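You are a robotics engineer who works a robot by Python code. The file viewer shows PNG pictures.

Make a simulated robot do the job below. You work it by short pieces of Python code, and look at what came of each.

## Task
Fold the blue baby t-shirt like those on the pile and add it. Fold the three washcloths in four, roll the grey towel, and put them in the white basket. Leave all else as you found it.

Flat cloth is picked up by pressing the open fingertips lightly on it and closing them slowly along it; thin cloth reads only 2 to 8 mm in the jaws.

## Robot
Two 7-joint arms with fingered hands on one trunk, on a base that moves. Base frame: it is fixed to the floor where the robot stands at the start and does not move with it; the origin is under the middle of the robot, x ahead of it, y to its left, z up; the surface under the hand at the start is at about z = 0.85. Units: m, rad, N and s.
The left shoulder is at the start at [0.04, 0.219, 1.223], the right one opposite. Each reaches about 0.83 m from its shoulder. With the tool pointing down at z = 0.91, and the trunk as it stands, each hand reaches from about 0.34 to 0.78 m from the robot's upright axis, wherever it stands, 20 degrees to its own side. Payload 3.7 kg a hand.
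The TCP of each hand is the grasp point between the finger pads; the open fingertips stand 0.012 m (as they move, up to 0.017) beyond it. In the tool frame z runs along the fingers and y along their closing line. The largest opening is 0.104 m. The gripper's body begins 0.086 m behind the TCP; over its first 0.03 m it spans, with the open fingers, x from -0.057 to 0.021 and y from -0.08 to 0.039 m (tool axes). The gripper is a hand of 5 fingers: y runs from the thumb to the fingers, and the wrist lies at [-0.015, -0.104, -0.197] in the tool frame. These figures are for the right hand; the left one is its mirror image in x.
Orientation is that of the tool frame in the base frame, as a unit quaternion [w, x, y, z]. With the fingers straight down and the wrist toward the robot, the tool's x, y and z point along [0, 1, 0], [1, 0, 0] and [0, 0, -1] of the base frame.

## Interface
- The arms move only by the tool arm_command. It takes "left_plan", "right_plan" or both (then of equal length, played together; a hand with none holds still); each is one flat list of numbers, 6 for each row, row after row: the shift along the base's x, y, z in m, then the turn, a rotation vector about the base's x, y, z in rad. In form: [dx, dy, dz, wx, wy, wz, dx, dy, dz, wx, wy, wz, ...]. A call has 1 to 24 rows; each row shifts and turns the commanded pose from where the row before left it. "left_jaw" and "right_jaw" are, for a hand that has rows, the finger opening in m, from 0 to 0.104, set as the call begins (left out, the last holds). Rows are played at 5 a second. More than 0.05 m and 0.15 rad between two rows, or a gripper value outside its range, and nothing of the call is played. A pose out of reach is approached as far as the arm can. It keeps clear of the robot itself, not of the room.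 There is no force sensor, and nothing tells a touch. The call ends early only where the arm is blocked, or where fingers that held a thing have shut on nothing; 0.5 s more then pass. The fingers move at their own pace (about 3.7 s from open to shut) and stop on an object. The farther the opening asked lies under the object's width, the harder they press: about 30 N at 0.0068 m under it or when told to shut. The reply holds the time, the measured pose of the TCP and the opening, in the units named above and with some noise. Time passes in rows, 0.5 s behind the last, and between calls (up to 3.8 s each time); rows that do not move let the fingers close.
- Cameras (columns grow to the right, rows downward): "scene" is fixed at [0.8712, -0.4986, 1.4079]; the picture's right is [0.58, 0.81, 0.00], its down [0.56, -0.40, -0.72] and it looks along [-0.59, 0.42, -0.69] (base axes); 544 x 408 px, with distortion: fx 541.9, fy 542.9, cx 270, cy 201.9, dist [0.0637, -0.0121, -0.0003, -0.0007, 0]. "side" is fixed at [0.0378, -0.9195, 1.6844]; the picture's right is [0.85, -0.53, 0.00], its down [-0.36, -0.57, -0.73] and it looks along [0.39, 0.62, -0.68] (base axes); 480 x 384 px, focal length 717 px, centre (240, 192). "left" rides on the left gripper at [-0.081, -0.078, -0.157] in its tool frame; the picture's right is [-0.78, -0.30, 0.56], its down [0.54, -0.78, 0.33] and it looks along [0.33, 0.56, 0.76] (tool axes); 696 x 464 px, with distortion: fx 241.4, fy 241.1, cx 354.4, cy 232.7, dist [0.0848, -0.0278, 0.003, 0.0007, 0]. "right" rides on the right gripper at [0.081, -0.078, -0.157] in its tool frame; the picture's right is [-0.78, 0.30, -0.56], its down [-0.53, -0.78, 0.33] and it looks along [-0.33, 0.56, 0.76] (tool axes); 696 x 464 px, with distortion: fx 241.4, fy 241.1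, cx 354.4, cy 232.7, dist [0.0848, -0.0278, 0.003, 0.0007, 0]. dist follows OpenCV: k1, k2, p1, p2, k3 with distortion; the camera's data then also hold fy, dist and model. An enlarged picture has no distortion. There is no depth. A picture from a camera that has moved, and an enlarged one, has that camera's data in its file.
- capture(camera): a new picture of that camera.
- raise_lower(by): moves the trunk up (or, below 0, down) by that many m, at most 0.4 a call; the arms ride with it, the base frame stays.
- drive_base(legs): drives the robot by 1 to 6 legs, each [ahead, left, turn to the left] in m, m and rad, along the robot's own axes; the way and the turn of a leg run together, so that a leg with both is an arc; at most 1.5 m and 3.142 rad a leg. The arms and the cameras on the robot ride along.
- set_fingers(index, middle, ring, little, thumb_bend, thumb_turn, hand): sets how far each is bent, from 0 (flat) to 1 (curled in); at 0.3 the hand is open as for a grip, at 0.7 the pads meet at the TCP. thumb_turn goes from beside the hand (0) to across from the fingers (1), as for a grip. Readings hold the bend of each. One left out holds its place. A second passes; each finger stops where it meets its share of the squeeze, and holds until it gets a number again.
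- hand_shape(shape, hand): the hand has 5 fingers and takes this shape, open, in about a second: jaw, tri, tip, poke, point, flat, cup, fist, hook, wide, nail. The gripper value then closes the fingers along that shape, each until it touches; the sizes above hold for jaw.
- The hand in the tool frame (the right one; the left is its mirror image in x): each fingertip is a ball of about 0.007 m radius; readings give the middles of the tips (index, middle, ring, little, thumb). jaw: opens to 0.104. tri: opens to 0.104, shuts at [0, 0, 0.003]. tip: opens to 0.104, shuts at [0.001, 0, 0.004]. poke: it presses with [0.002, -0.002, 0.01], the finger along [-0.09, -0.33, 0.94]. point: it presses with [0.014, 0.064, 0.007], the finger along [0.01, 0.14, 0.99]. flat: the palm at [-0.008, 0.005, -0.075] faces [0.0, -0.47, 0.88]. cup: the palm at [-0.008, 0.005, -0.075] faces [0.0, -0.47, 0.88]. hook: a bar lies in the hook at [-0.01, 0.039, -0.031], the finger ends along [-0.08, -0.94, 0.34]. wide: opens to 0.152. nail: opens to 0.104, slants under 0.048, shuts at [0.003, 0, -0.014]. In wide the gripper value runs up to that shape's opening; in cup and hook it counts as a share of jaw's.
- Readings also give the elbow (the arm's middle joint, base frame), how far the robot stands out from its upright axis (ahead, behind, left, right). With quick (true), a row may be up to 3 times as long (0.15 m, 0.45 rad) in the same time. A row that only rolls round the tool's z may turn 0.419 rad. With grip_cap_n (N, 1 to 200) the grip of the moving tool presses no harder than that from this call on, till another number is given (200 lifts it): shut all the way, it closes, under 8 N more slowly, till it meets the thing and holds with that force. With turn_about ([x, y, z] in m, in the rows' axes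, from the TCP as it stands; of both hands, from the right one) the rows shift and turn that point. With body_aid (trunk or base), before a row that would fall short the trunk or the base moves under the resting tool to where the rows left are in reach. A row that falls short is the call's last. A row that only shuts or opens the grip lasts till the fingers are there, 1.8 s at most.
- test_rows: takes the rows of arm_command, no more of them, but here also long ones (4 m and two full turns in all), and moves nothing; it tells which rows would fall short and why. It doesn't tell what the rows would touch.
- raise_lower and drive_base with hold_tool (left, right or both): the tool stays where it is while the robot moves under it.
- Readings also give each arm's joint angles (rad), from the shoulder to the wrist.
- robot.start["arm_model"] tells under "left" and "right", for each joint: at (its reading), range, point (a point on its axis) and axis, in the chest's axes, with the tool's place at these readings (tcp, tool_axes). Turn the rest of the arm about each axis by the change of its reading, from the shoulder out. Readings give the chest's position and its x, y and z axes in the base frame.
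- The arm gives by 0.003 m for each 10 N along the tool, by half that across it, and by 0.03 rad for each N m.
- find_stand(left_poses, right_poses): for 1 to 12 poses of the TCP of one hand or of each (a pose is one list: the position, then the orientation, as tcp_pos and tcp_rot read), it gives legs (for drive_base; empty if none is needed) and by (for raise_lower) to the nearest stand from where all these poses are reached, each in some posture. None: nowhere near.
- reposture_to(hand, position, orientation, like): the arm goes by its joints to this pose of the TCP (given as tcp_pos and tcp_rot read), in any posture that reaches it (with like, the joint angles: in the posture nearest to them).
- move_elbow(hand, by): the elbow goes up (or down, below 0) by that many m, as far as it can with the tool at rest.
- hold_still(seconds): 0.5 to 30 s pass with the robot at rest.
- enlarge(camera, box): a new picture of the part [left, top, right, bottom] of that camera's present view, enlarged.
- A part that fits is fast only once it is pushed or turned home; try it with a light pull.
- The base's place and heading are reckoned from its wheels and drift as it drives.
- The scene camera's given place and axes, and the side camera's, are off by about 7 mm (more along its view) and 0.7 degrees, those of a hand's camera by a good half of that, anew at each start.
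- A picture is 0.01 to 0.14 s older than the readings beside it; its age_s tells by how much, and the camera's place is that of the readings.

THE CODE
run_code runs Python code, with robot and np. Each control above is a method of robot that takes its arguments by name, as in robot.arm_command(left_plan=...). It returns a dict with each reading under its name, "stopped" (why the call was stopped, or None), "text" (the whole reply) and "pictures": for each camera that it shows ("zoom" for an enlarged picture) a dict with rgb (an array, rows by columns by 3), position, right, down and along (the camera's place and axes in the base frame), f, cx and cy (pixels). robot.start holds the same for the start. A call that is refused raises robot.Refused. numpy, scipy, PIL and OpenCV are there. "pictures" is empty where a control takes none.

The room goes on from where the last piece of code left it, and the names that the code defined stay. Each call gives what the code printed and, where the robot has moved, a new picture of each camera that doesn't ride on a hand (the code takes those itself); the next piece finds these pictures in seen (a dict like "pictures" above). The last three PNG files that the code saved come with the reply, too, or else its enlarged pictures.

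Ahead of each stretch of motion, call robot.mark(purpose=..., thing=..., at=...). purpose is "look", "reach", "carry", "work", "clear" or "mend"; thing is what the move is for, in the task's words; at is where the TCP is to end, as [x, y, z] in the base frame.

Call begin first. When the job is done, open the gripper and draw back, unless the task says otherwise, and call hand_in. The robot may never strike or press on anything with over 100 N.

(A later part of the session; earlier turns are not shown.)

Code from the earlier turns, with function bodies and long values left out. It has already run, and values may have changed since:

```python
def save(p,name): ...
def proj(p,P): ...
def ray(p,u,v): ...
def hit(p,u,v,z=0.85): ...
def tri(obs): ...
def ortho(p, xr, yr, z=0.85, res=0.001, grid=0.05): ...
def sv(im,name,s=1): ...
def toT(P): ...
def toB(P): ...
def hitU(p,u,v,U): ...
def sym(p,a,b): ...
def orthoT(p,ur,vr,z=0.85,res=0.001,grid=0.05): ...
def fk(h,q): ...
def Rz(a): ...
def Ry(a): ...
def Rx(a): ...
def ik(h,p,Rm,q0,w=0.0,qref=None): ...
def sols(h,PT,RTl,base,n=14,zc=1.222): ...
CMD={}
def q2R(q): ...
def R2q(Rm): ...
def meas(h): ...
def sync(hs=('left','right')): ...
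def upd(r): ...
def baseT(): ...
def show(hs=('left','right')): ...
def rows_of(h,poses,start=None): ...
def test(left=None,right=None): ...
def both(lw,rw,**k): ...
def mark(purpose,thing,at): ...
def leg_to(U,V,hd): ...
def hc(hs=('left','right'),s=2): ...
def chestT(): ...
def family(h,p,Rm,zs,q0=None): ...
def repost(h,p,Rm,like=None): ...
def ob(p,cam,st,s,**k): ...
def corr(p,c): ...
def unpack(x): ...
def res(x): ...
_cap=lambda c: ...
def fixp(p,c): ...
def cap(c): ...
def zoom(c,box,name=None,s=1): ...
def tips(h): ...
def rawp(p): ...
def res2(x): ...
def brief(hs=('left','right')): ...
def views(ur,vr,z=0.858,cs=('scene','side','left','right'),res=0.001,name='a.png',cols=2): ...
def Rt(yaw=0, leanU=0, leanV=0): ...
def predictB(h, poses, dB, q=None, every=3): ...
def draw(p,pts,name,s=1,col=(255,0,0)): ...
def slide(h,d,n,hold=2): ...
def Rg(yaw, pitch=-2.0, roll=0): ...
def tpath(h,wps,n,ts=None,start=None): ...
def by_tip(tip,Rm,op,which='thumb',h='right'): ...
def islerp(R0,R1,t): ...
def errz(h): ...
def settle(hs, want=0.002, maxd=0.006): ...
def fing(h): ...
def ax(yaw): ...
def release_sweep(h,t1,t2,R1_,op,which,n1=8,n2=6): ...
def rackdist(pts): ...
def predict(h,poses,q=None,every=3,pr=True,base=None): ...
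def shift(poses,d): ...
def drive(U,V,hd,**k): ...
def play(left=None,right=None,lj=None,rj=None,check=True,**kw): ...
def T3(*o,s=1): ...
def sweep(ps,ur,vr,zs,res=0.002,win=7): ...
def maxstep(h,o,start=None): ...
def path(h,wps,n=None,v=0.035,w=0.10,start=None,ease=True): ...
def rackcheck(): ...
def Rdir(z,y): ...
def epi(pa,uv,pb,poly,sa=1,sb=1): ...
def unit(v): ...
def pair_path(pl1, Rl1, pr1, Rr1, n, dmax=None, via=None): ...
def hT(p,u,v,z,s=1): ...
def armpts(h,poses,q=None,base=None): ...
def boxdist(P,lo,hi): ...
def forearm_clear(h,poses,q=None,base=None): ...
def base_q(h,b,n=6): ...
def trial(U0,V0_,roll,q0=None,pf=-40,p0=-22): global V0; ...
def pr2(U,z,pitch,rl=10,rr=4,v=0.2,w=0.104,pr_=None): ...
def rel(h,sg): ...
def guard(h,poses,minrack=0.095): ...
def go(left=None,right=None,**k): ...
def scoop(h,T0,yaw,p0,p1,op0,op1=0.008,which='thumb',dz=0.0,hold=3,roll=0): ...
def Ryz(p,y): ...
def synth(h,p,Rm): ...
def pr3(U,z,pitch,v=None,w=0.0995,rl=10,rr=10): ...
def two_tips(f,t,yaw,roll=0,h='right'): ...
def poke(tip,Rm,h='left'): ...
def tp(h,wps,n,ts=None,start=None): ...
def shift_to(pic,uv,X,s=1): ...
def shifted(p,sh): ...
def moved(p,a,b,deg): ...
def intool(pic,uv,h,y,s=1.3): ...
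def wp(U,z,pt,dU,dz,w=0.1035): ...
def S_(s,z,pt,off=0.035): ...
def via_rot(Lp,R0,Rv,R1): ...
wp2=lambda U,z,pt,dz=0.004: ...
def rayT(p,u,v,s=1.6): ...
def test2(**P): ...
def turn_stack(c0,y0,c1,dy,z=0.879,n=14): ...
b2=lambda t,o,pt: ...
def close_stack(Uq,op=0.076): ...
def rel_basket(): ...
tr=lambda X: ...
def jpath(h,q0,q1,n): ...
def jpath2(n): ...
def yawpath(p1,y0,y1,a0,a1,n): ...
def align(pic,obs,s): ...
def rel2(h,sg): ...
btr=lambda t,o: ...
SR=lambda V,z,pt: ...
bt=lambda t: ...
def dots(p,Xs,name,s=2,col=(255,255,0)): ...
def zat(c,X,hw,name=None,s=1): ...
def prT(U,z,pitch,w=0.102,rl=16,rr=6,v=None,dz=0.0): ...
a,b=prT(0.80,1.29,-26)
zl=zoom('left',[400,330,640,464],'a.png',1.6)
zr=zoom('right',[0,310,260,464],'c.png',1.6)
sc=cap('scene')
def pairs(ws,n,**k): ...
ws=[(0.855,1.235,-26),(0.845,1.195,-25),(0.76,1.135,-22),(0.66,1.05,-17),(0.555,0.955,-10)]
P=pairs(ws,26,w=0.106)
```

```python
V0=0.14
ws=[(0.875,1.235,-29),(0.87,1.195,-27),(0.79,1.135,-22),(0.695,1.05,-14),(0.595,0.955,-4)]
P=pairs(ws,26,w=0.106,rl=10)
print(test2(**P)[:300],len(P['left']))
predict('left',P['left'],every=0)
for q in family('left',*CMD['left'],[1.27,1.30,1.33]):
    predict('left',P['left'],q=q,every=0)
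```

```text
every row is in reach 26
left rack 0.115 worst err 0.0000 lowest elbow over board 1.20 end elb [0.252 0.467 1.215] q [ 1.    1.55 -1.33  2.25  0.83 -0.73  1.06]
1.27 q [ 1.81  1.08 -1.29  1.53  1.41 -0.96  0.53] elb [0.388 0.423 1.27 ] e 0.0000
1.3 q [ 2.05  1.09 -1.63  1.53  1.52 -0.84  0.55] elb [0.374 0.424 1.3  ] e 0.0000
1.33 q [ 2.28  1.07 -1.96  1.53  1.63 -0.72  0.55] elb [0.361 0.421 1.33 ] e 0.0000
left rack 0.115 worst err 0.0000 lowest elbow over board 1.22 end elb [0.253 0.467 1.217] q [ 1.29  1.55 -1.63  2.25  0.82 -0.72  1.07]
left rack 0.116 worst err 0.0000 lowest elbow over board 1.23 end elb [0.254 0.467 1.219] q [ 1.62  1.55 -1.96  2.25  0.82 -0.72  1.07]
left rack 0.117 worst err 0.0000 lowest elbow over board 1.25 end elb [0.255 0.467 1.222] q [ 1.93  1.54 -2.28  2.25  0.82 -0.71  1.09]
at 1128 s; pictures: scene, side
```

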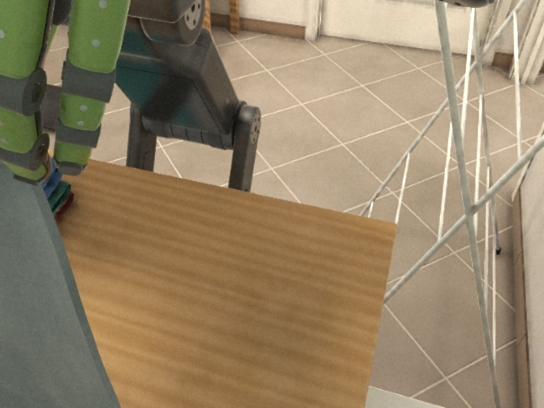

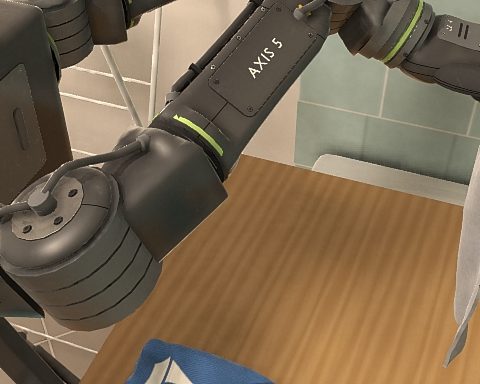

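```python
mark('work','grey towel',[0.595,V0,0.955])
P=pairs([(0.872,1.24,-29),(0.872,1.195,-27),(0.775,1.125,-21)],13,w=0.106,rl=12)
go(**P)
brief()
zl=cap('left');sv(zl['rgb'],'a.png',1.4);zr=cap('right');sv(zr['rgb'],'c.png',1.4)
```

```text
left rack 0.173 pile 0.483 board 0.347 end elb [0.36 0.44 1.2 ] q [ 1.31  1.19 -1.11  1.8   1.09 -0.85  0.73]
right rack 0.568 pile 0.329 board 0.399 end elb [ 0.55 -0.29  1.25] q [ 1.64  0.08 -1.52  1.51  0.64 -1.41  1.52]
left cmd [0.775, 0.246, 1.125] err [-1.6 -0.4  0.5] rot [ 0.1  0.1 -0.2] open 0.0 tipz [1.1239, 1.1223, 1.1189, 1.1291, 1.1186] [0.69, 0.71, 0.72, 0.72, 0.7, 1.0]
right cmd [0.775, 0.034, 1.125] err [-0.9 -0.3  0.4] rot [-0.2 -0.2  0. ] open 0.0 tipz [1.1224, 1.1204, 1.1228, 1.1322, 1.1203] [0.65, 0.7, 0.72, 0.72, 0.7, 1.0]
at 1133 s; pictures: scene, side, a.png, c.png
```

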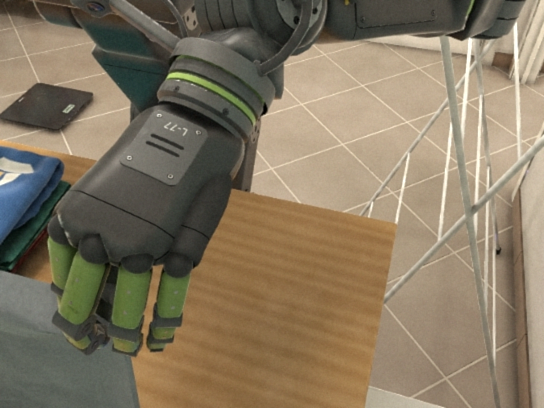

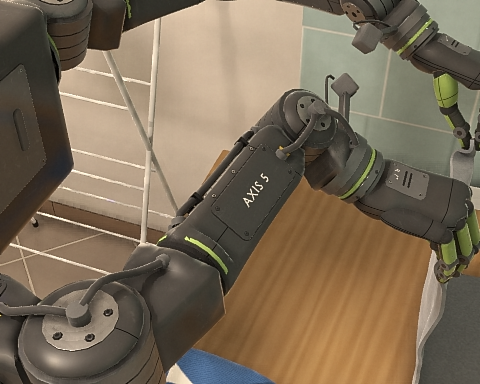

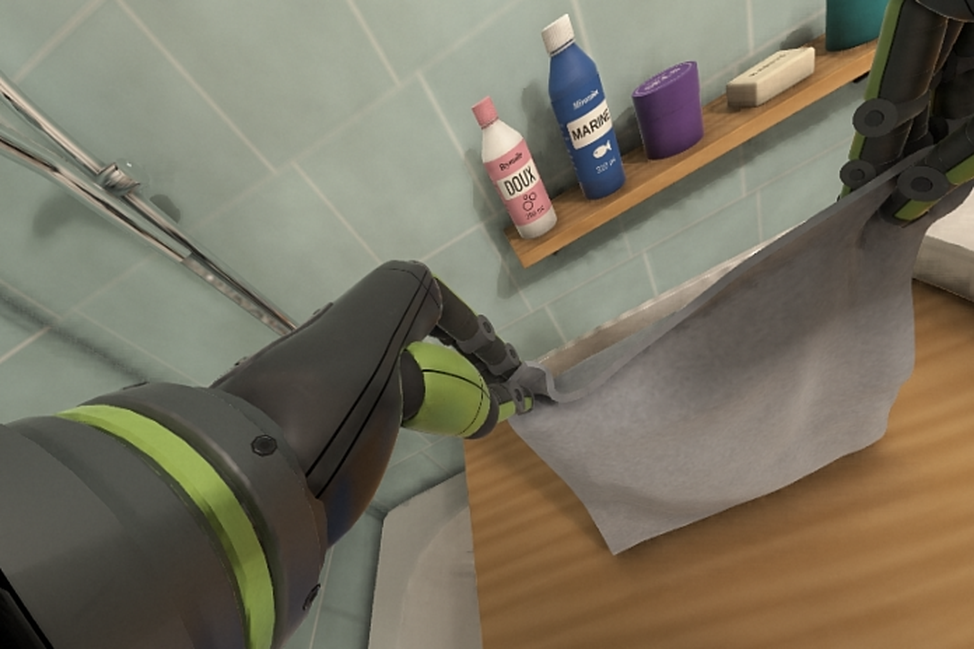

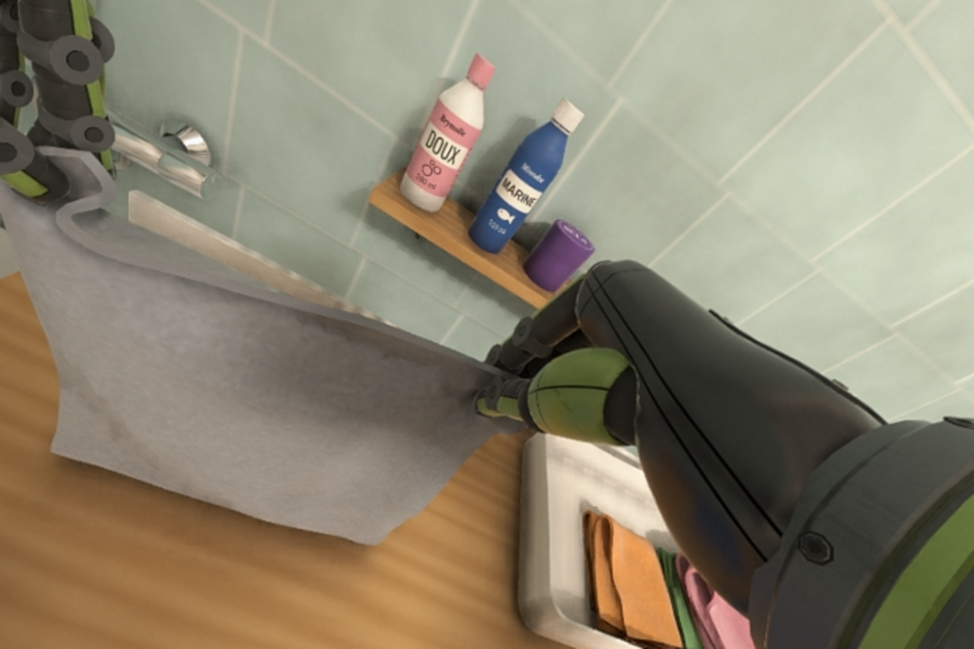

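```python
P=pairs([(0.69,1.045,-13),(0.60,0.955,-4)],11,w=0.1055,rl=10)
go(**P)
brief()
zl=cap('left');sv(zl['rgb'],'a.png',1.4);zr=cap('right');sv(zr['rgb'],'c.png',1.4)
```

```text
left rack 0.117 pile 0.400 board 0.286 end elb [0.26 0.47 1.21] q [ 0.97  1.53 -1.29  2.24  0.84 -0.74  1.04]
right rack 0.500 pile 0.218 board 0.289 end elb [ 0.55 -0.29  1.17] q [ 1.39  0.07 -1.69  1.9   0.64 -1.62  1.9 ]
left cmd [0.6, 0.2455, 0.955] err [-0.9 -0.7 -0. ] rot [0.1 0.3 0.1] open 0.0 tipz [0.9522, 0.9508, 0.9488, 0.96, 0.9509] [0.7, 0.71, 0.72, 0.72, 0.7, 1.0]
right cmd [0.6, 0.0345, 0.955] err [-0.4 -0.9  0.3] rot [-0.3  0.1  0.2] open 0.0 tipz [0.9496, 0.9489, 0.9526, 0.9624, 0.9517] [0.65, 0.7, 0.72, 0.72, 0.7, 1.0]
at 1136 s; pictures: scene, side, a.png, c.png
```

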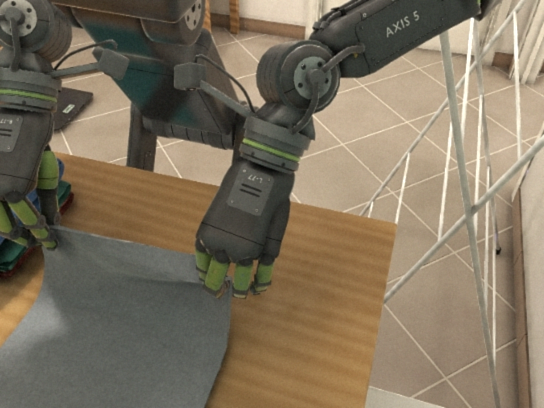

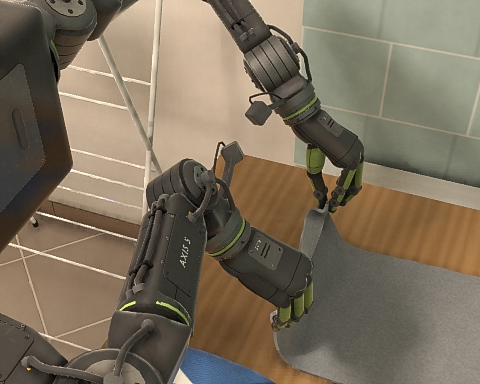

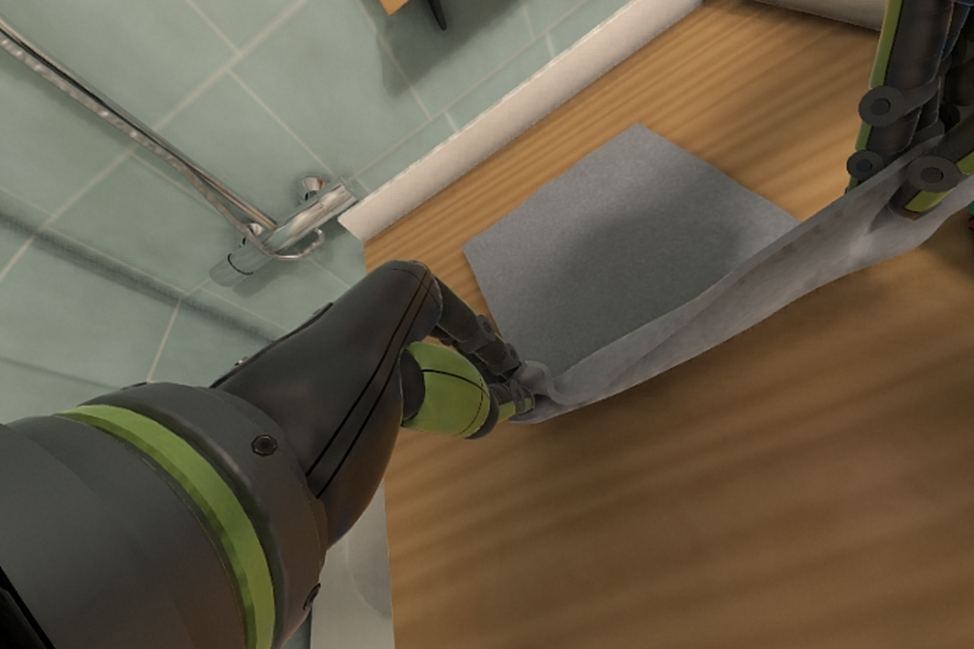

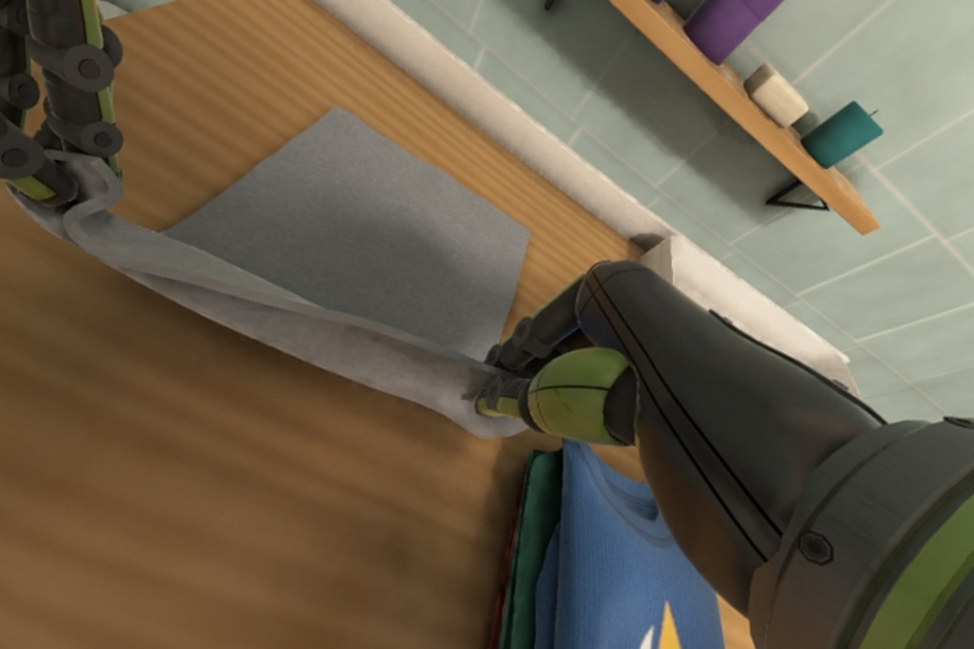

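```python
Cr=T3((zl,638,123),(zr,530,232),s=1.4)
Cl=T3((zl,462,247),(zr,338,106),s=1.4)
zs=zoom('side',[240,180,400,384],'b.png',1.6)
zc=zoom('scene',[0,190,280,408],'c.png',1.6)
a=orthoT(zl,(0.55,1.0),(-0.05,0.35),0.857,0.0008);b=orthoT(zr,(0.55,1.0),(-0.05,0.35),0.857,0.0008)
sv(np.hstack([a,b]),'a.png')
```

```text
[0.896 0.013 0.847] [0.0002, 0.0002]
[0.885 0.274 0.841] [0.0001, 0.0001]
at 1136 s; pictures: b.png, c.png, a.png
```

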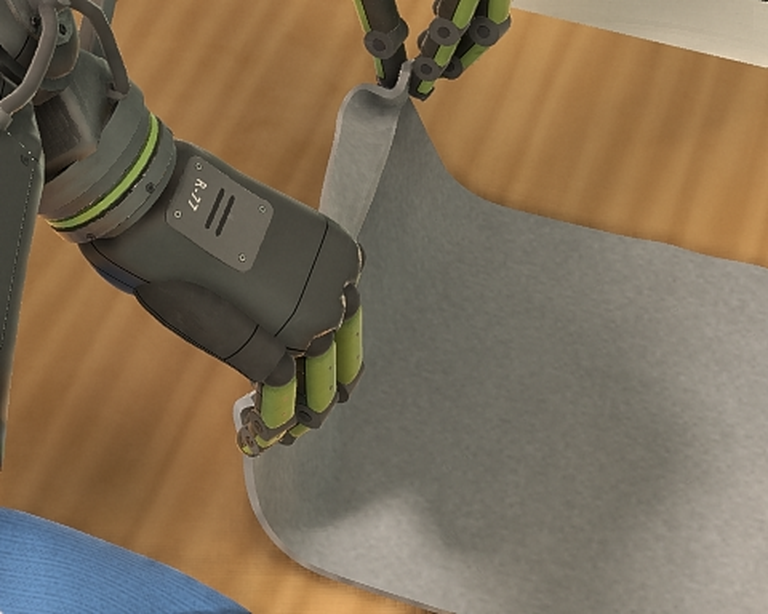

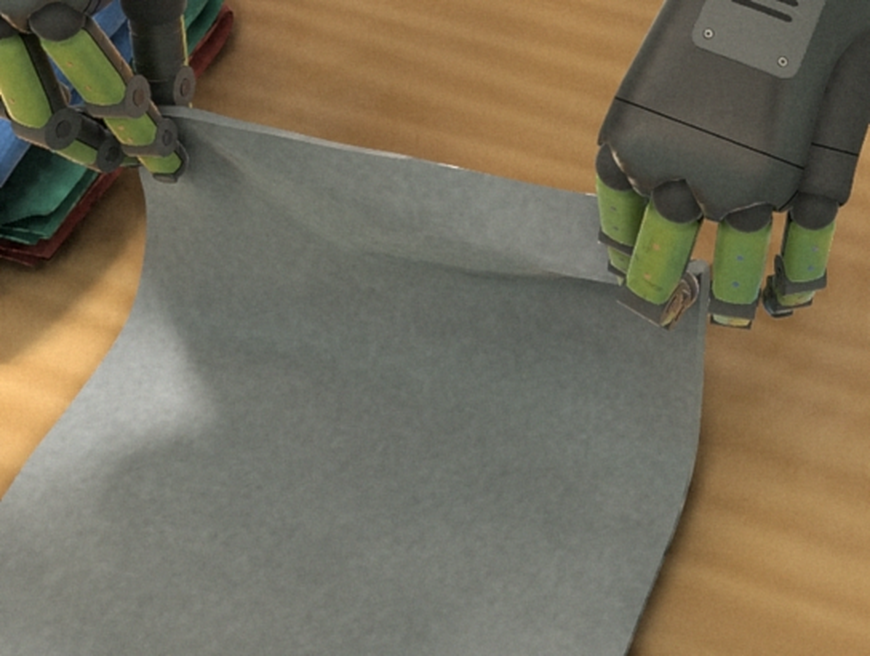

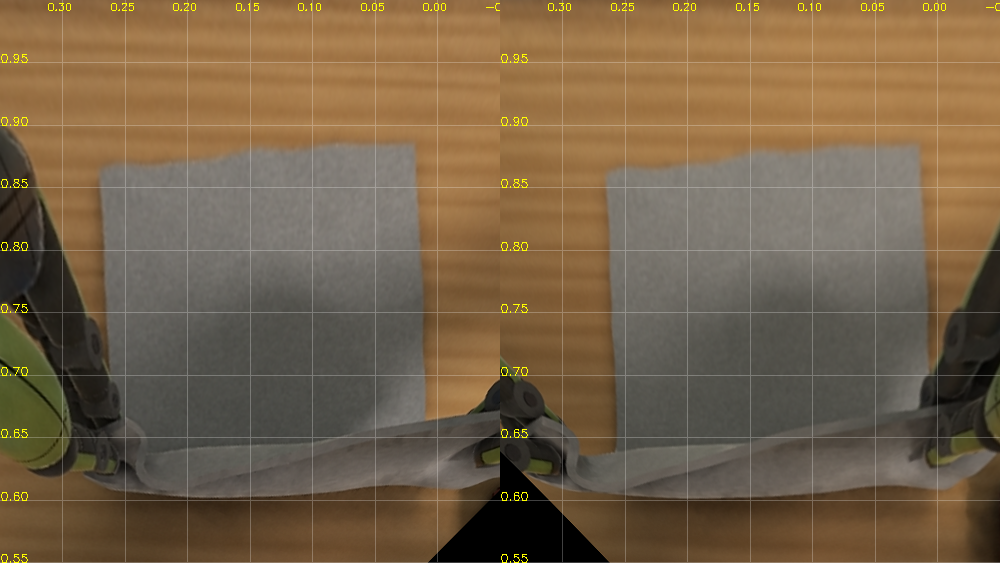

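```python
def hp(U,z,pt,dU=0.0,w=0.1045,rl=10,rr=6):
    return (np.array([U-dU,V0+w,z]),Rg(0,pt,-rl)),(np.array([U+dU,V0-w,z]),Rg(0,pt,rr))
def pairs2(ws,n):
    Lw=[w[0] for w in ws];Rw=[w[1] for w in ws]
    while True:
        a=tp('left',Lw,n);b=tp('right',Rw,n)
        if len(a)==n and len(b)==n: return dict(left=a,right=b)
        n=max(len(a),len(b))
P=pairs2([hp(0.582,0.927,8,0.006),hp(0.598,0.906,24,0.011),hp(0.622,0.890,34,0.013)],14)
print(test2(**P)[:300],len(P['left']))
predict('left',P['left'],every=4);predict('right',P['right'],every=4)
```

```text
every row is in reach 14
0 [0.594 0.245 0.951] elb [0.255 0.467 1.21 ] q [ 0.93  1.53 -1.26  2.24  0.86 -0.75  1.03] e 0.0000
4 [0.576 0.245 0.927] elb [0.27  0.464 1.2  ] q [ 0.94  1.47 -1.26  2.18  1.05 -0.88  0.91] e 0.0000
8 [0.587 0.244 0.906] elb [0.326 0.448 1.17 ] q [ 1.02  1.27 -1.26  1.92  1.32 -1.16  0.73] e 0.0000
12 [0.605 0.244 0.892] elb [0.365 0.428 1.153] q [ 1.06  1.12 -1.27  1.7   1.41 -1.3   0.63] e 0.0000
13 [0.609 0.244 0.89 ] elb [0.371 0.425 1.151] q [ 1.07  1.1  -1.28  1.66  1.42 -1.32  0.62] e 0.0000
left rack 0.116 worst err 0.0000 lowest elbow over board 1.15 end elb [0.371 0.425 1.151] q [ 1.07  1.1  -1.28  1.66  1.42 -1.32  0.62]
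0 [0.596 0.035 0.951] elb [ 0.545 -0.287  1.162] q [ 1.37  0.07 -1.68  1.89  0.65 -1.62  1.88] e 0.0000
4 [0.588 0.035 0.927] elb [ 0.541 -0.292  1.149] q [ 1.32  0.08 -1.64  1.8   0.79 -1.54  1.8 ] e 0.0000
8 [0.609 0.036 0.906] elb [ 0.538 -0.288  1.136] q [ 1.28  0.07 -1.54  1.51  1.06 -1.45  1.51] e 0.0000
12 [0.631 0.036 0.892] elb [ 0.535 -0.27   1.13 ] q [ 1.25  0.02 -1.49  1.25  1.21 -1.43  1.3 ] e 0.0000
13 [0.635 0.036 0.89 ] elb [ 0.535 -0.266  1.129] q [ 1.25  0.   -1.49  1.2   1.22 -1.43  1.27] e 0.0000
right rack 0.501 worst err 0.0000 lowest elbow over board 1.13 end elb [ 0.535 -0.266  1.129] q [ 1.25  0.   -1.49  1.2   1.22 -1.43  1.27]
at 1136 s; pictures: scene, side
```

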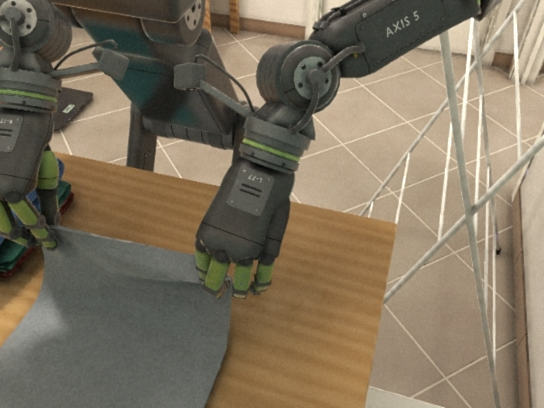

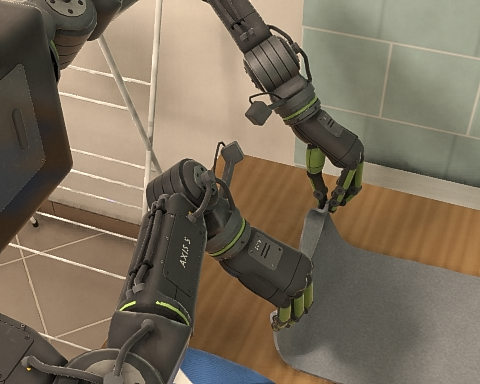

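```python
mark('work','grey towel',[0.622,V0,0.89])
go(**P)
brief()
zs=zoom('side',[240,180,400,384],'b.png',1.6)
zl=cap('left');sv(zl['rgb'],'a.png',1.4);zr=cap('right');sv(zr['rgb'],'c.png',1.4)
```

```text
left rack 0.116 pile 0.383 board 0.254 end elb [0.37 0.42 1.15] q [ 1.07  1.1  -1.28  1.66  1.42 -1.32  0.62]
right rack 0.501 pile 0.185 board 0.257 end elb [ 0.54 -0.27  1.13] q [ 1.25  0.   -1.49  1.2   1.22 -1.43  1.27]
left cmd [0.609, 0.2445, 0.89] err [-0.5 -1.4  0.3] rot [ 0.1  0.  -0.2] open 0.0 tipz [0.8864, 0.8848, 0.8851, 0.8936, 0.8932] [0.7, 0.71, 0.72, 0.72, 0.7, 1.0]
right cmd [0.635, 0.0355, 0.89] err [-0.3 -1.6 -0.1] rot [ 0.1 -0.2  0.3] open 0.0 tipz [0.8806, 0.8808, 0.8876, 0.8949, 0.8892] [0.65, 0.7, 0.72, 0.72, 0.7, 1.0]
at 1140 s; pictures: scene, side, b.png, a.png, c.png
```

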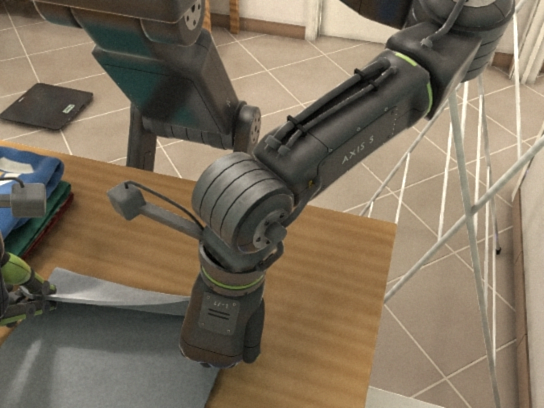

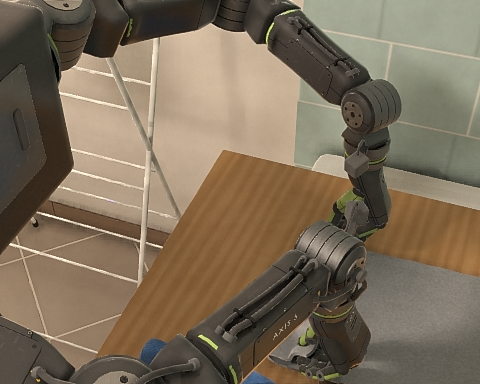

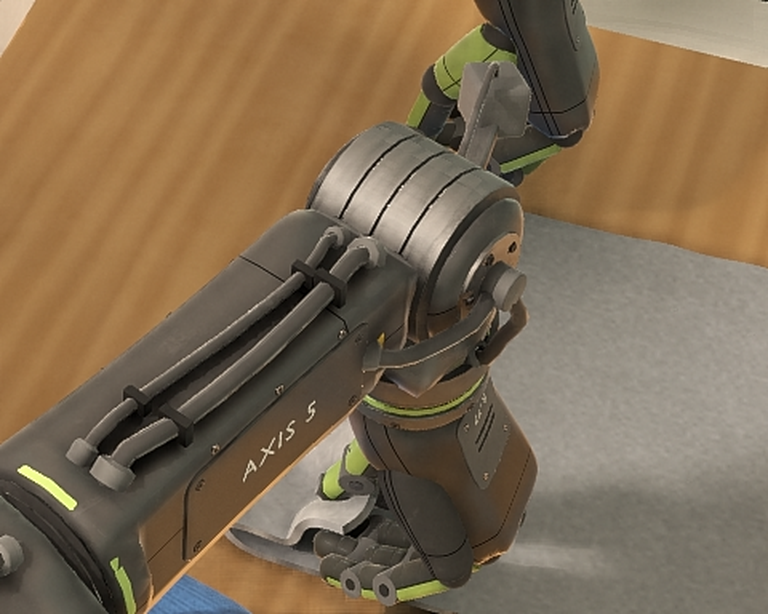

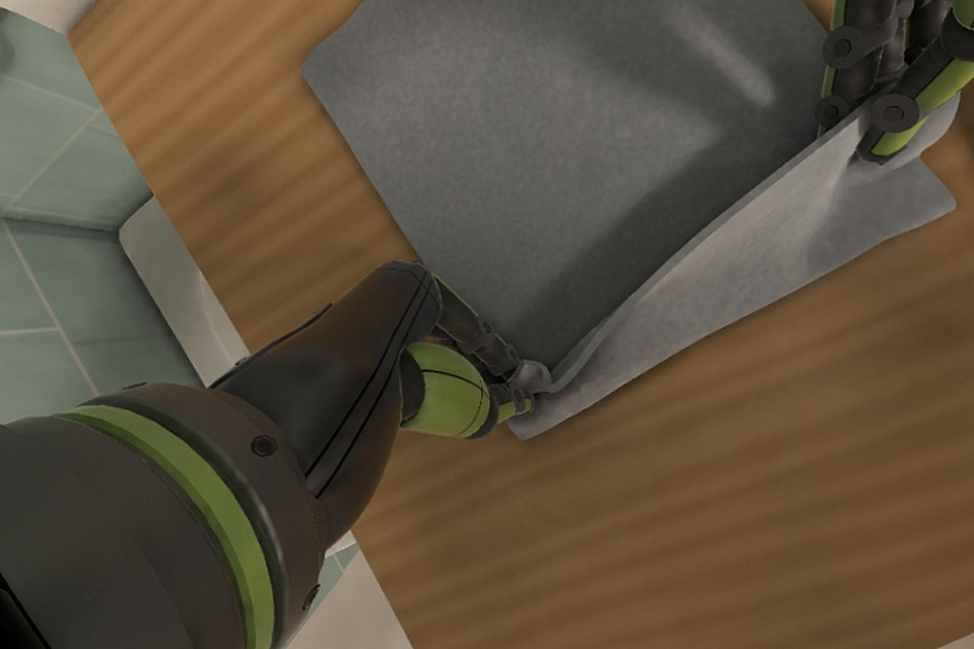

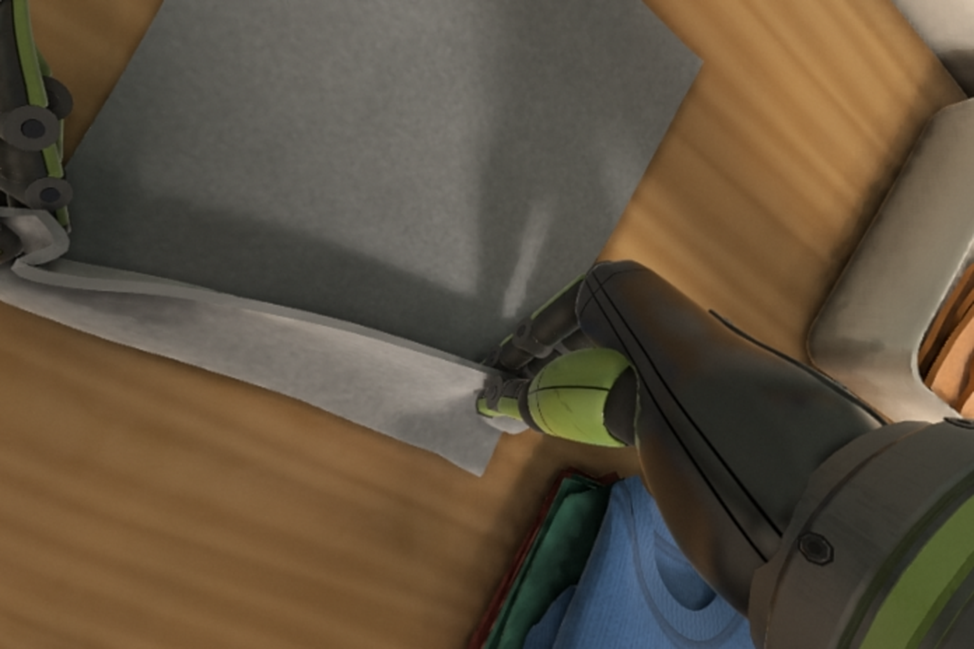

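```python
Kr=T3((zl,955,207),(zr,481,476),s=1.4)
print(hT(zl,525,438,0.862,s=1.4),hT(zl,720,325,0.862,s=1.4),hT(zr,200,362,0.862,s=1.4))
a=orthoT(zl,(0.52,0.92),(-0.05,0.33),0.862,0.0007);b=orthoT(zr,(0.52,0.92),(-0.05,0.33),0.862,0.0007)
sv(np.hstack([a,b]),'a.png')
zs=zoom('side',[255,325,335,384],'b.png',1.6)
zc=zoom('scene',[0,230,280,408],'c.png',1.6)
```

```text
[0.583 0.01  0.873] [0.0016, 0.0016]
[0.567 0.259 0.862] [0.578 0.121 0.862] [0.57  0.175 0.862]
at 1140 s; pictures: a.png, b.png, c.png
```

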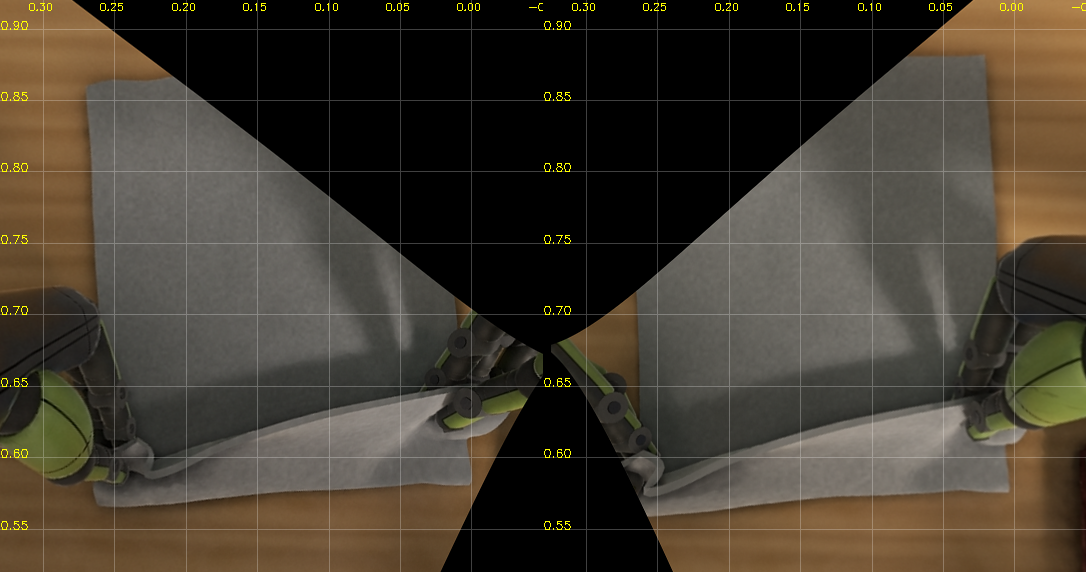

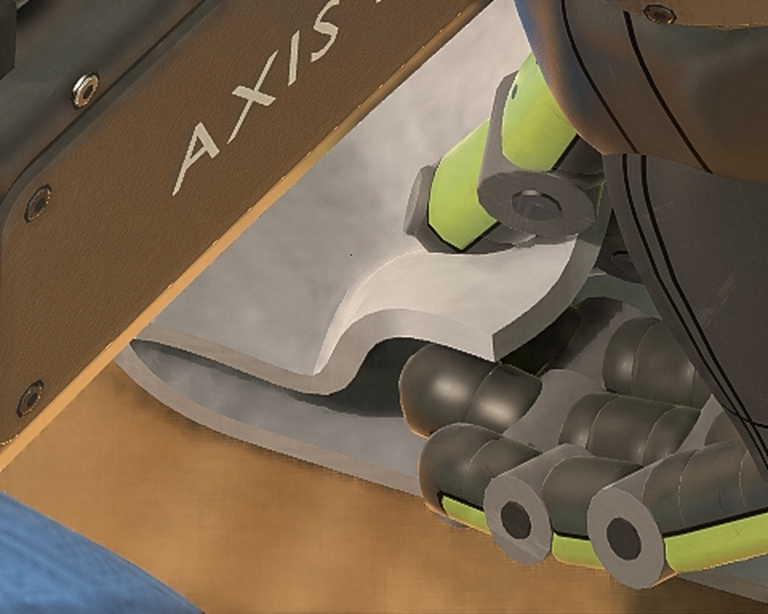

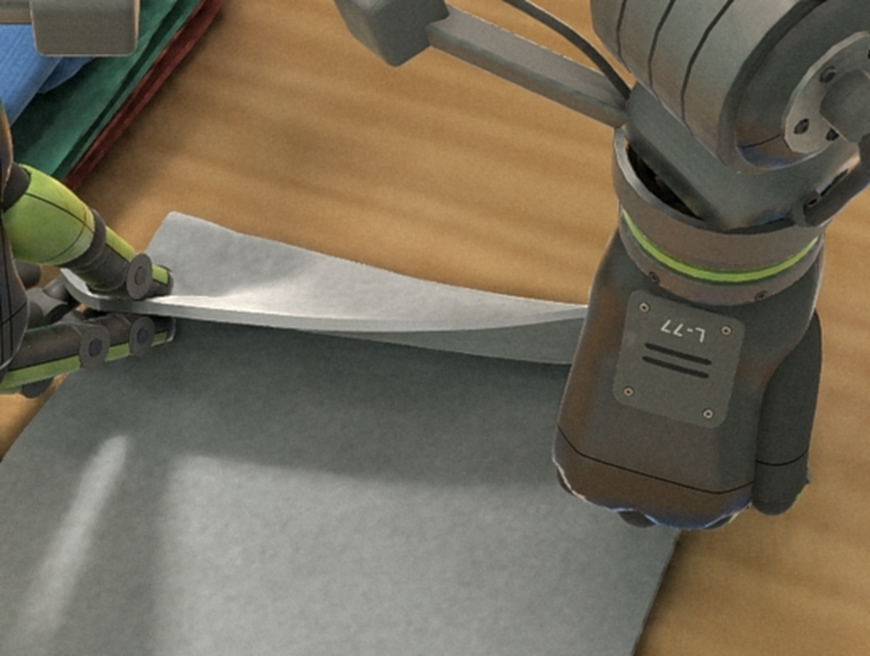

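```python
P=pairs2([((np.array([0.620,V0+0.101,0.888]),Rg(0,44,-10)),(np.array([0.640,V0-0.103,0.888]),Rg(0,42,6)))],5)
print(test2(**P)[:300])
go(**P)
go(left=[CMD['left']]*3,right=[CMD['right']]*3,lj=0.022,rj=0.022)
brief()
zs=zoom('side',[255,325,335,384],'b.png',1.6)
zl=cap('left');sv(zl['rgb'],'a.png',1.4);zr=cap('right');sv(zr['rgb'],'c.png',1.4)
```

```text
every row is in reach
left rack 0.184 pile 0.380 board 0.245 end elb [0.41 0.4  1.15] q [ 1.15  0.96 -1.35  1.44  1.52 -1.46  0.55]
right rack 0.608 pile 0.183 board 0.249 end elb [ 0.53 -0.24  1.13] q [ 1.25 -0.07 -1.45  0.99  1.34 -1.47  1.12]
left rack 0.198 pile 0.380 board 0.245 end elb [0.41 0.4  1.15] q [ 1.15  0.96 -1.34  1.44  1.52 -1.46  0.55]
right rack 0.608 pile 0.183 board 0.249 end elb [ 0.53 -0.24  1.13] q [ 1.24 -0.07 -1.45  0.99  1.34 -1.48  1.12]
left cmd [0.62, 0.241, 0.888] err [-1.  -0.8  0.3] rot [ 0.   0.3 -0.3] open 0.0234 tipz [0.8733, 0.8714, 0.872, 0.8773, 0.8993] [0.61, 0.62, 0.62, 0.61, 0.61, 1.0]
right cmd [0.64, 0.037, 0.888] err [ 0.2 -1.2  0.4] rot [-0.1 -0.  -0.1] open 0.0231 tipz [0.8742, 0.8727, 0.8737, 0.8818, 0.8987] [0.61, 0.61, 0.62, 0.61, 0.61, 1.0]
at 1143 s; pictures: scene, side, b.png, a.png, c.png
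```

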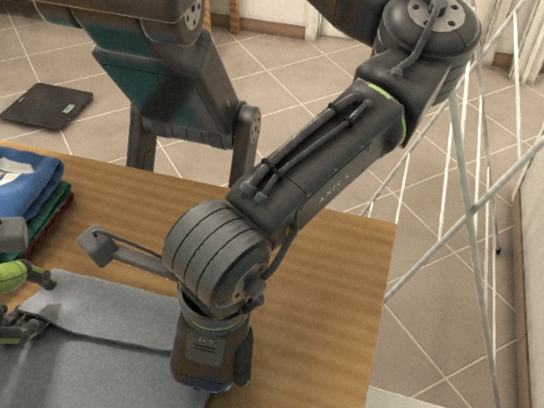

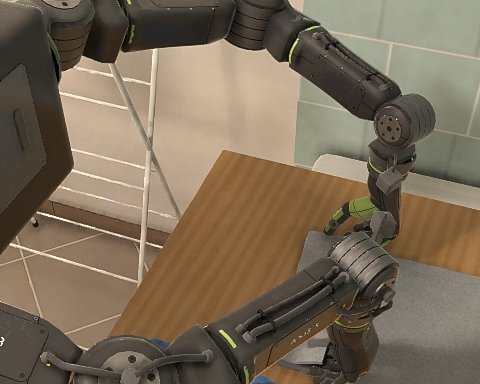

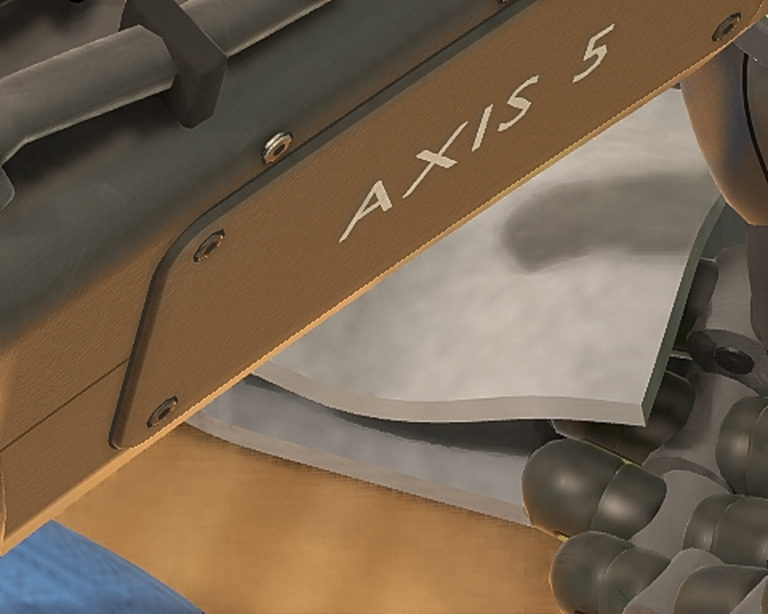

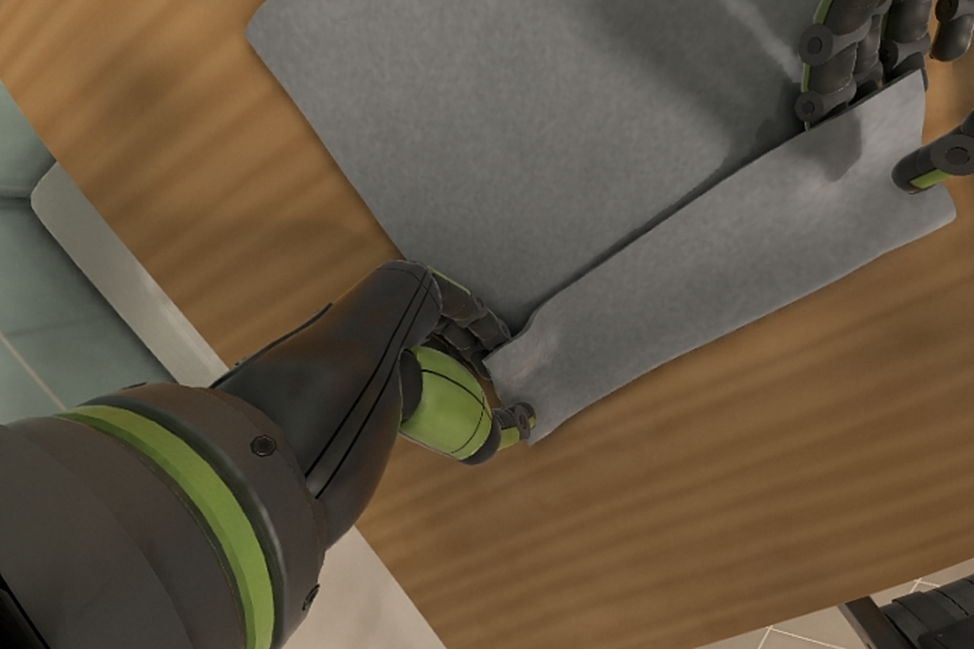

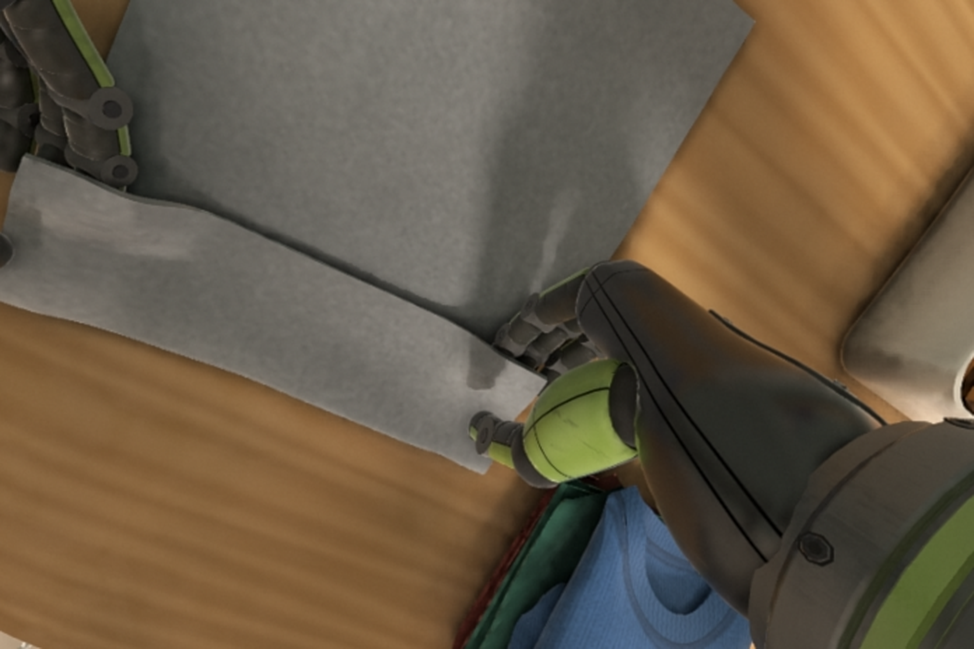

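```python
VL,VR=0.22,0.055
def Rt(h,pt,rol=11,yaw=3.5): return Rg(yaw,pt,-rol if h=='left' else rol)
pL,RL0=CMD['left'];pR,RR0=CMD['right']
Lw=[(pL+[0.014,0.001,0.001],RL0),(pL+[0.026,0,0.010],Rg(1,36,-10)),(np.array([0.628,0.228,0.905]),Rt('left',12)),(np.array([0.609,VL,0.884]),Rt('left',-3))]
Rw=[(pR+[0.012,0,0.001],RR0),(pR+[0.022,0.002,0.010],Rg(1,35,7)),(np.array([0.642,0.048,0.905]),Rt('right',12)),(np.array([0.620,VR,0.884]),Rt('right',-3))]
P=pairs2(list(zip(Lw,Rw)),18)
print(test2(**P)[:300])
go(left=P['left'][:6],right=P['right'][:6])
go(left=P['left'][6:],right=P['right'][6:],lj=0.088,rj=0.088)
brief()
zs=zoom('side',[240,200,400,384],'b.png',1.6)
zl=cap('left');sv(zl['rgb'],'a.png',1.6);zr=cap('right');sv(zr['rgb'],'c.png',1.6)
```

```text
every row is in reach
left rack 0.198 pile 0.380 board 0.245 end elb [0.42 0.39 1.15] q [ 1.17  0.92 -1.34  1.36  1.52 -1.47  0.52]
right rack 0.608 pile 0.183 board 0.249 end elb [ 0.53 -0.24  1.13] q [ 1.26 -0.1  -1.44  0.91  1.34 -1.47  1.06]
left rack 0.141 pile 0.341 board 0.216 end elb [0.29 0.46 1.17] q [ 0.81  1.36 -1.32  2.15  0.52 -0.75  1.32]
right rack 0.538 pile 0.146 board 0.216 end elb [ 0.53 -0.29  1.11] q [ 1.19  0.09 -1.7   1.74  0.44 -1.39  1.8 ]
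left cmd [0.609, 0.22, 0.884] err [-0.9 -0.7  0.4] rot [ 0.1 -0.   0.1] open 0.087 tipz [0.8841, 0.8808, 0.8815, 0.8952, 0.8786] [0.36, 0.36, 0.36, 0.37, 0.37, 0.98]
right cmd [0.62, 0.055, 0.884] err [-0.3 -1.6 -0. ] rot [-0.1 -0.1  0. ] open 0.087 tipz [0.8845, 0.8816, 0.882, 0.8945, 0.8781] [0.36, 0.36, 0.36, 0.37, 0.37, 0.98]
at 1147 s; pictures: scene, side, b.png, a.png, c.png
```

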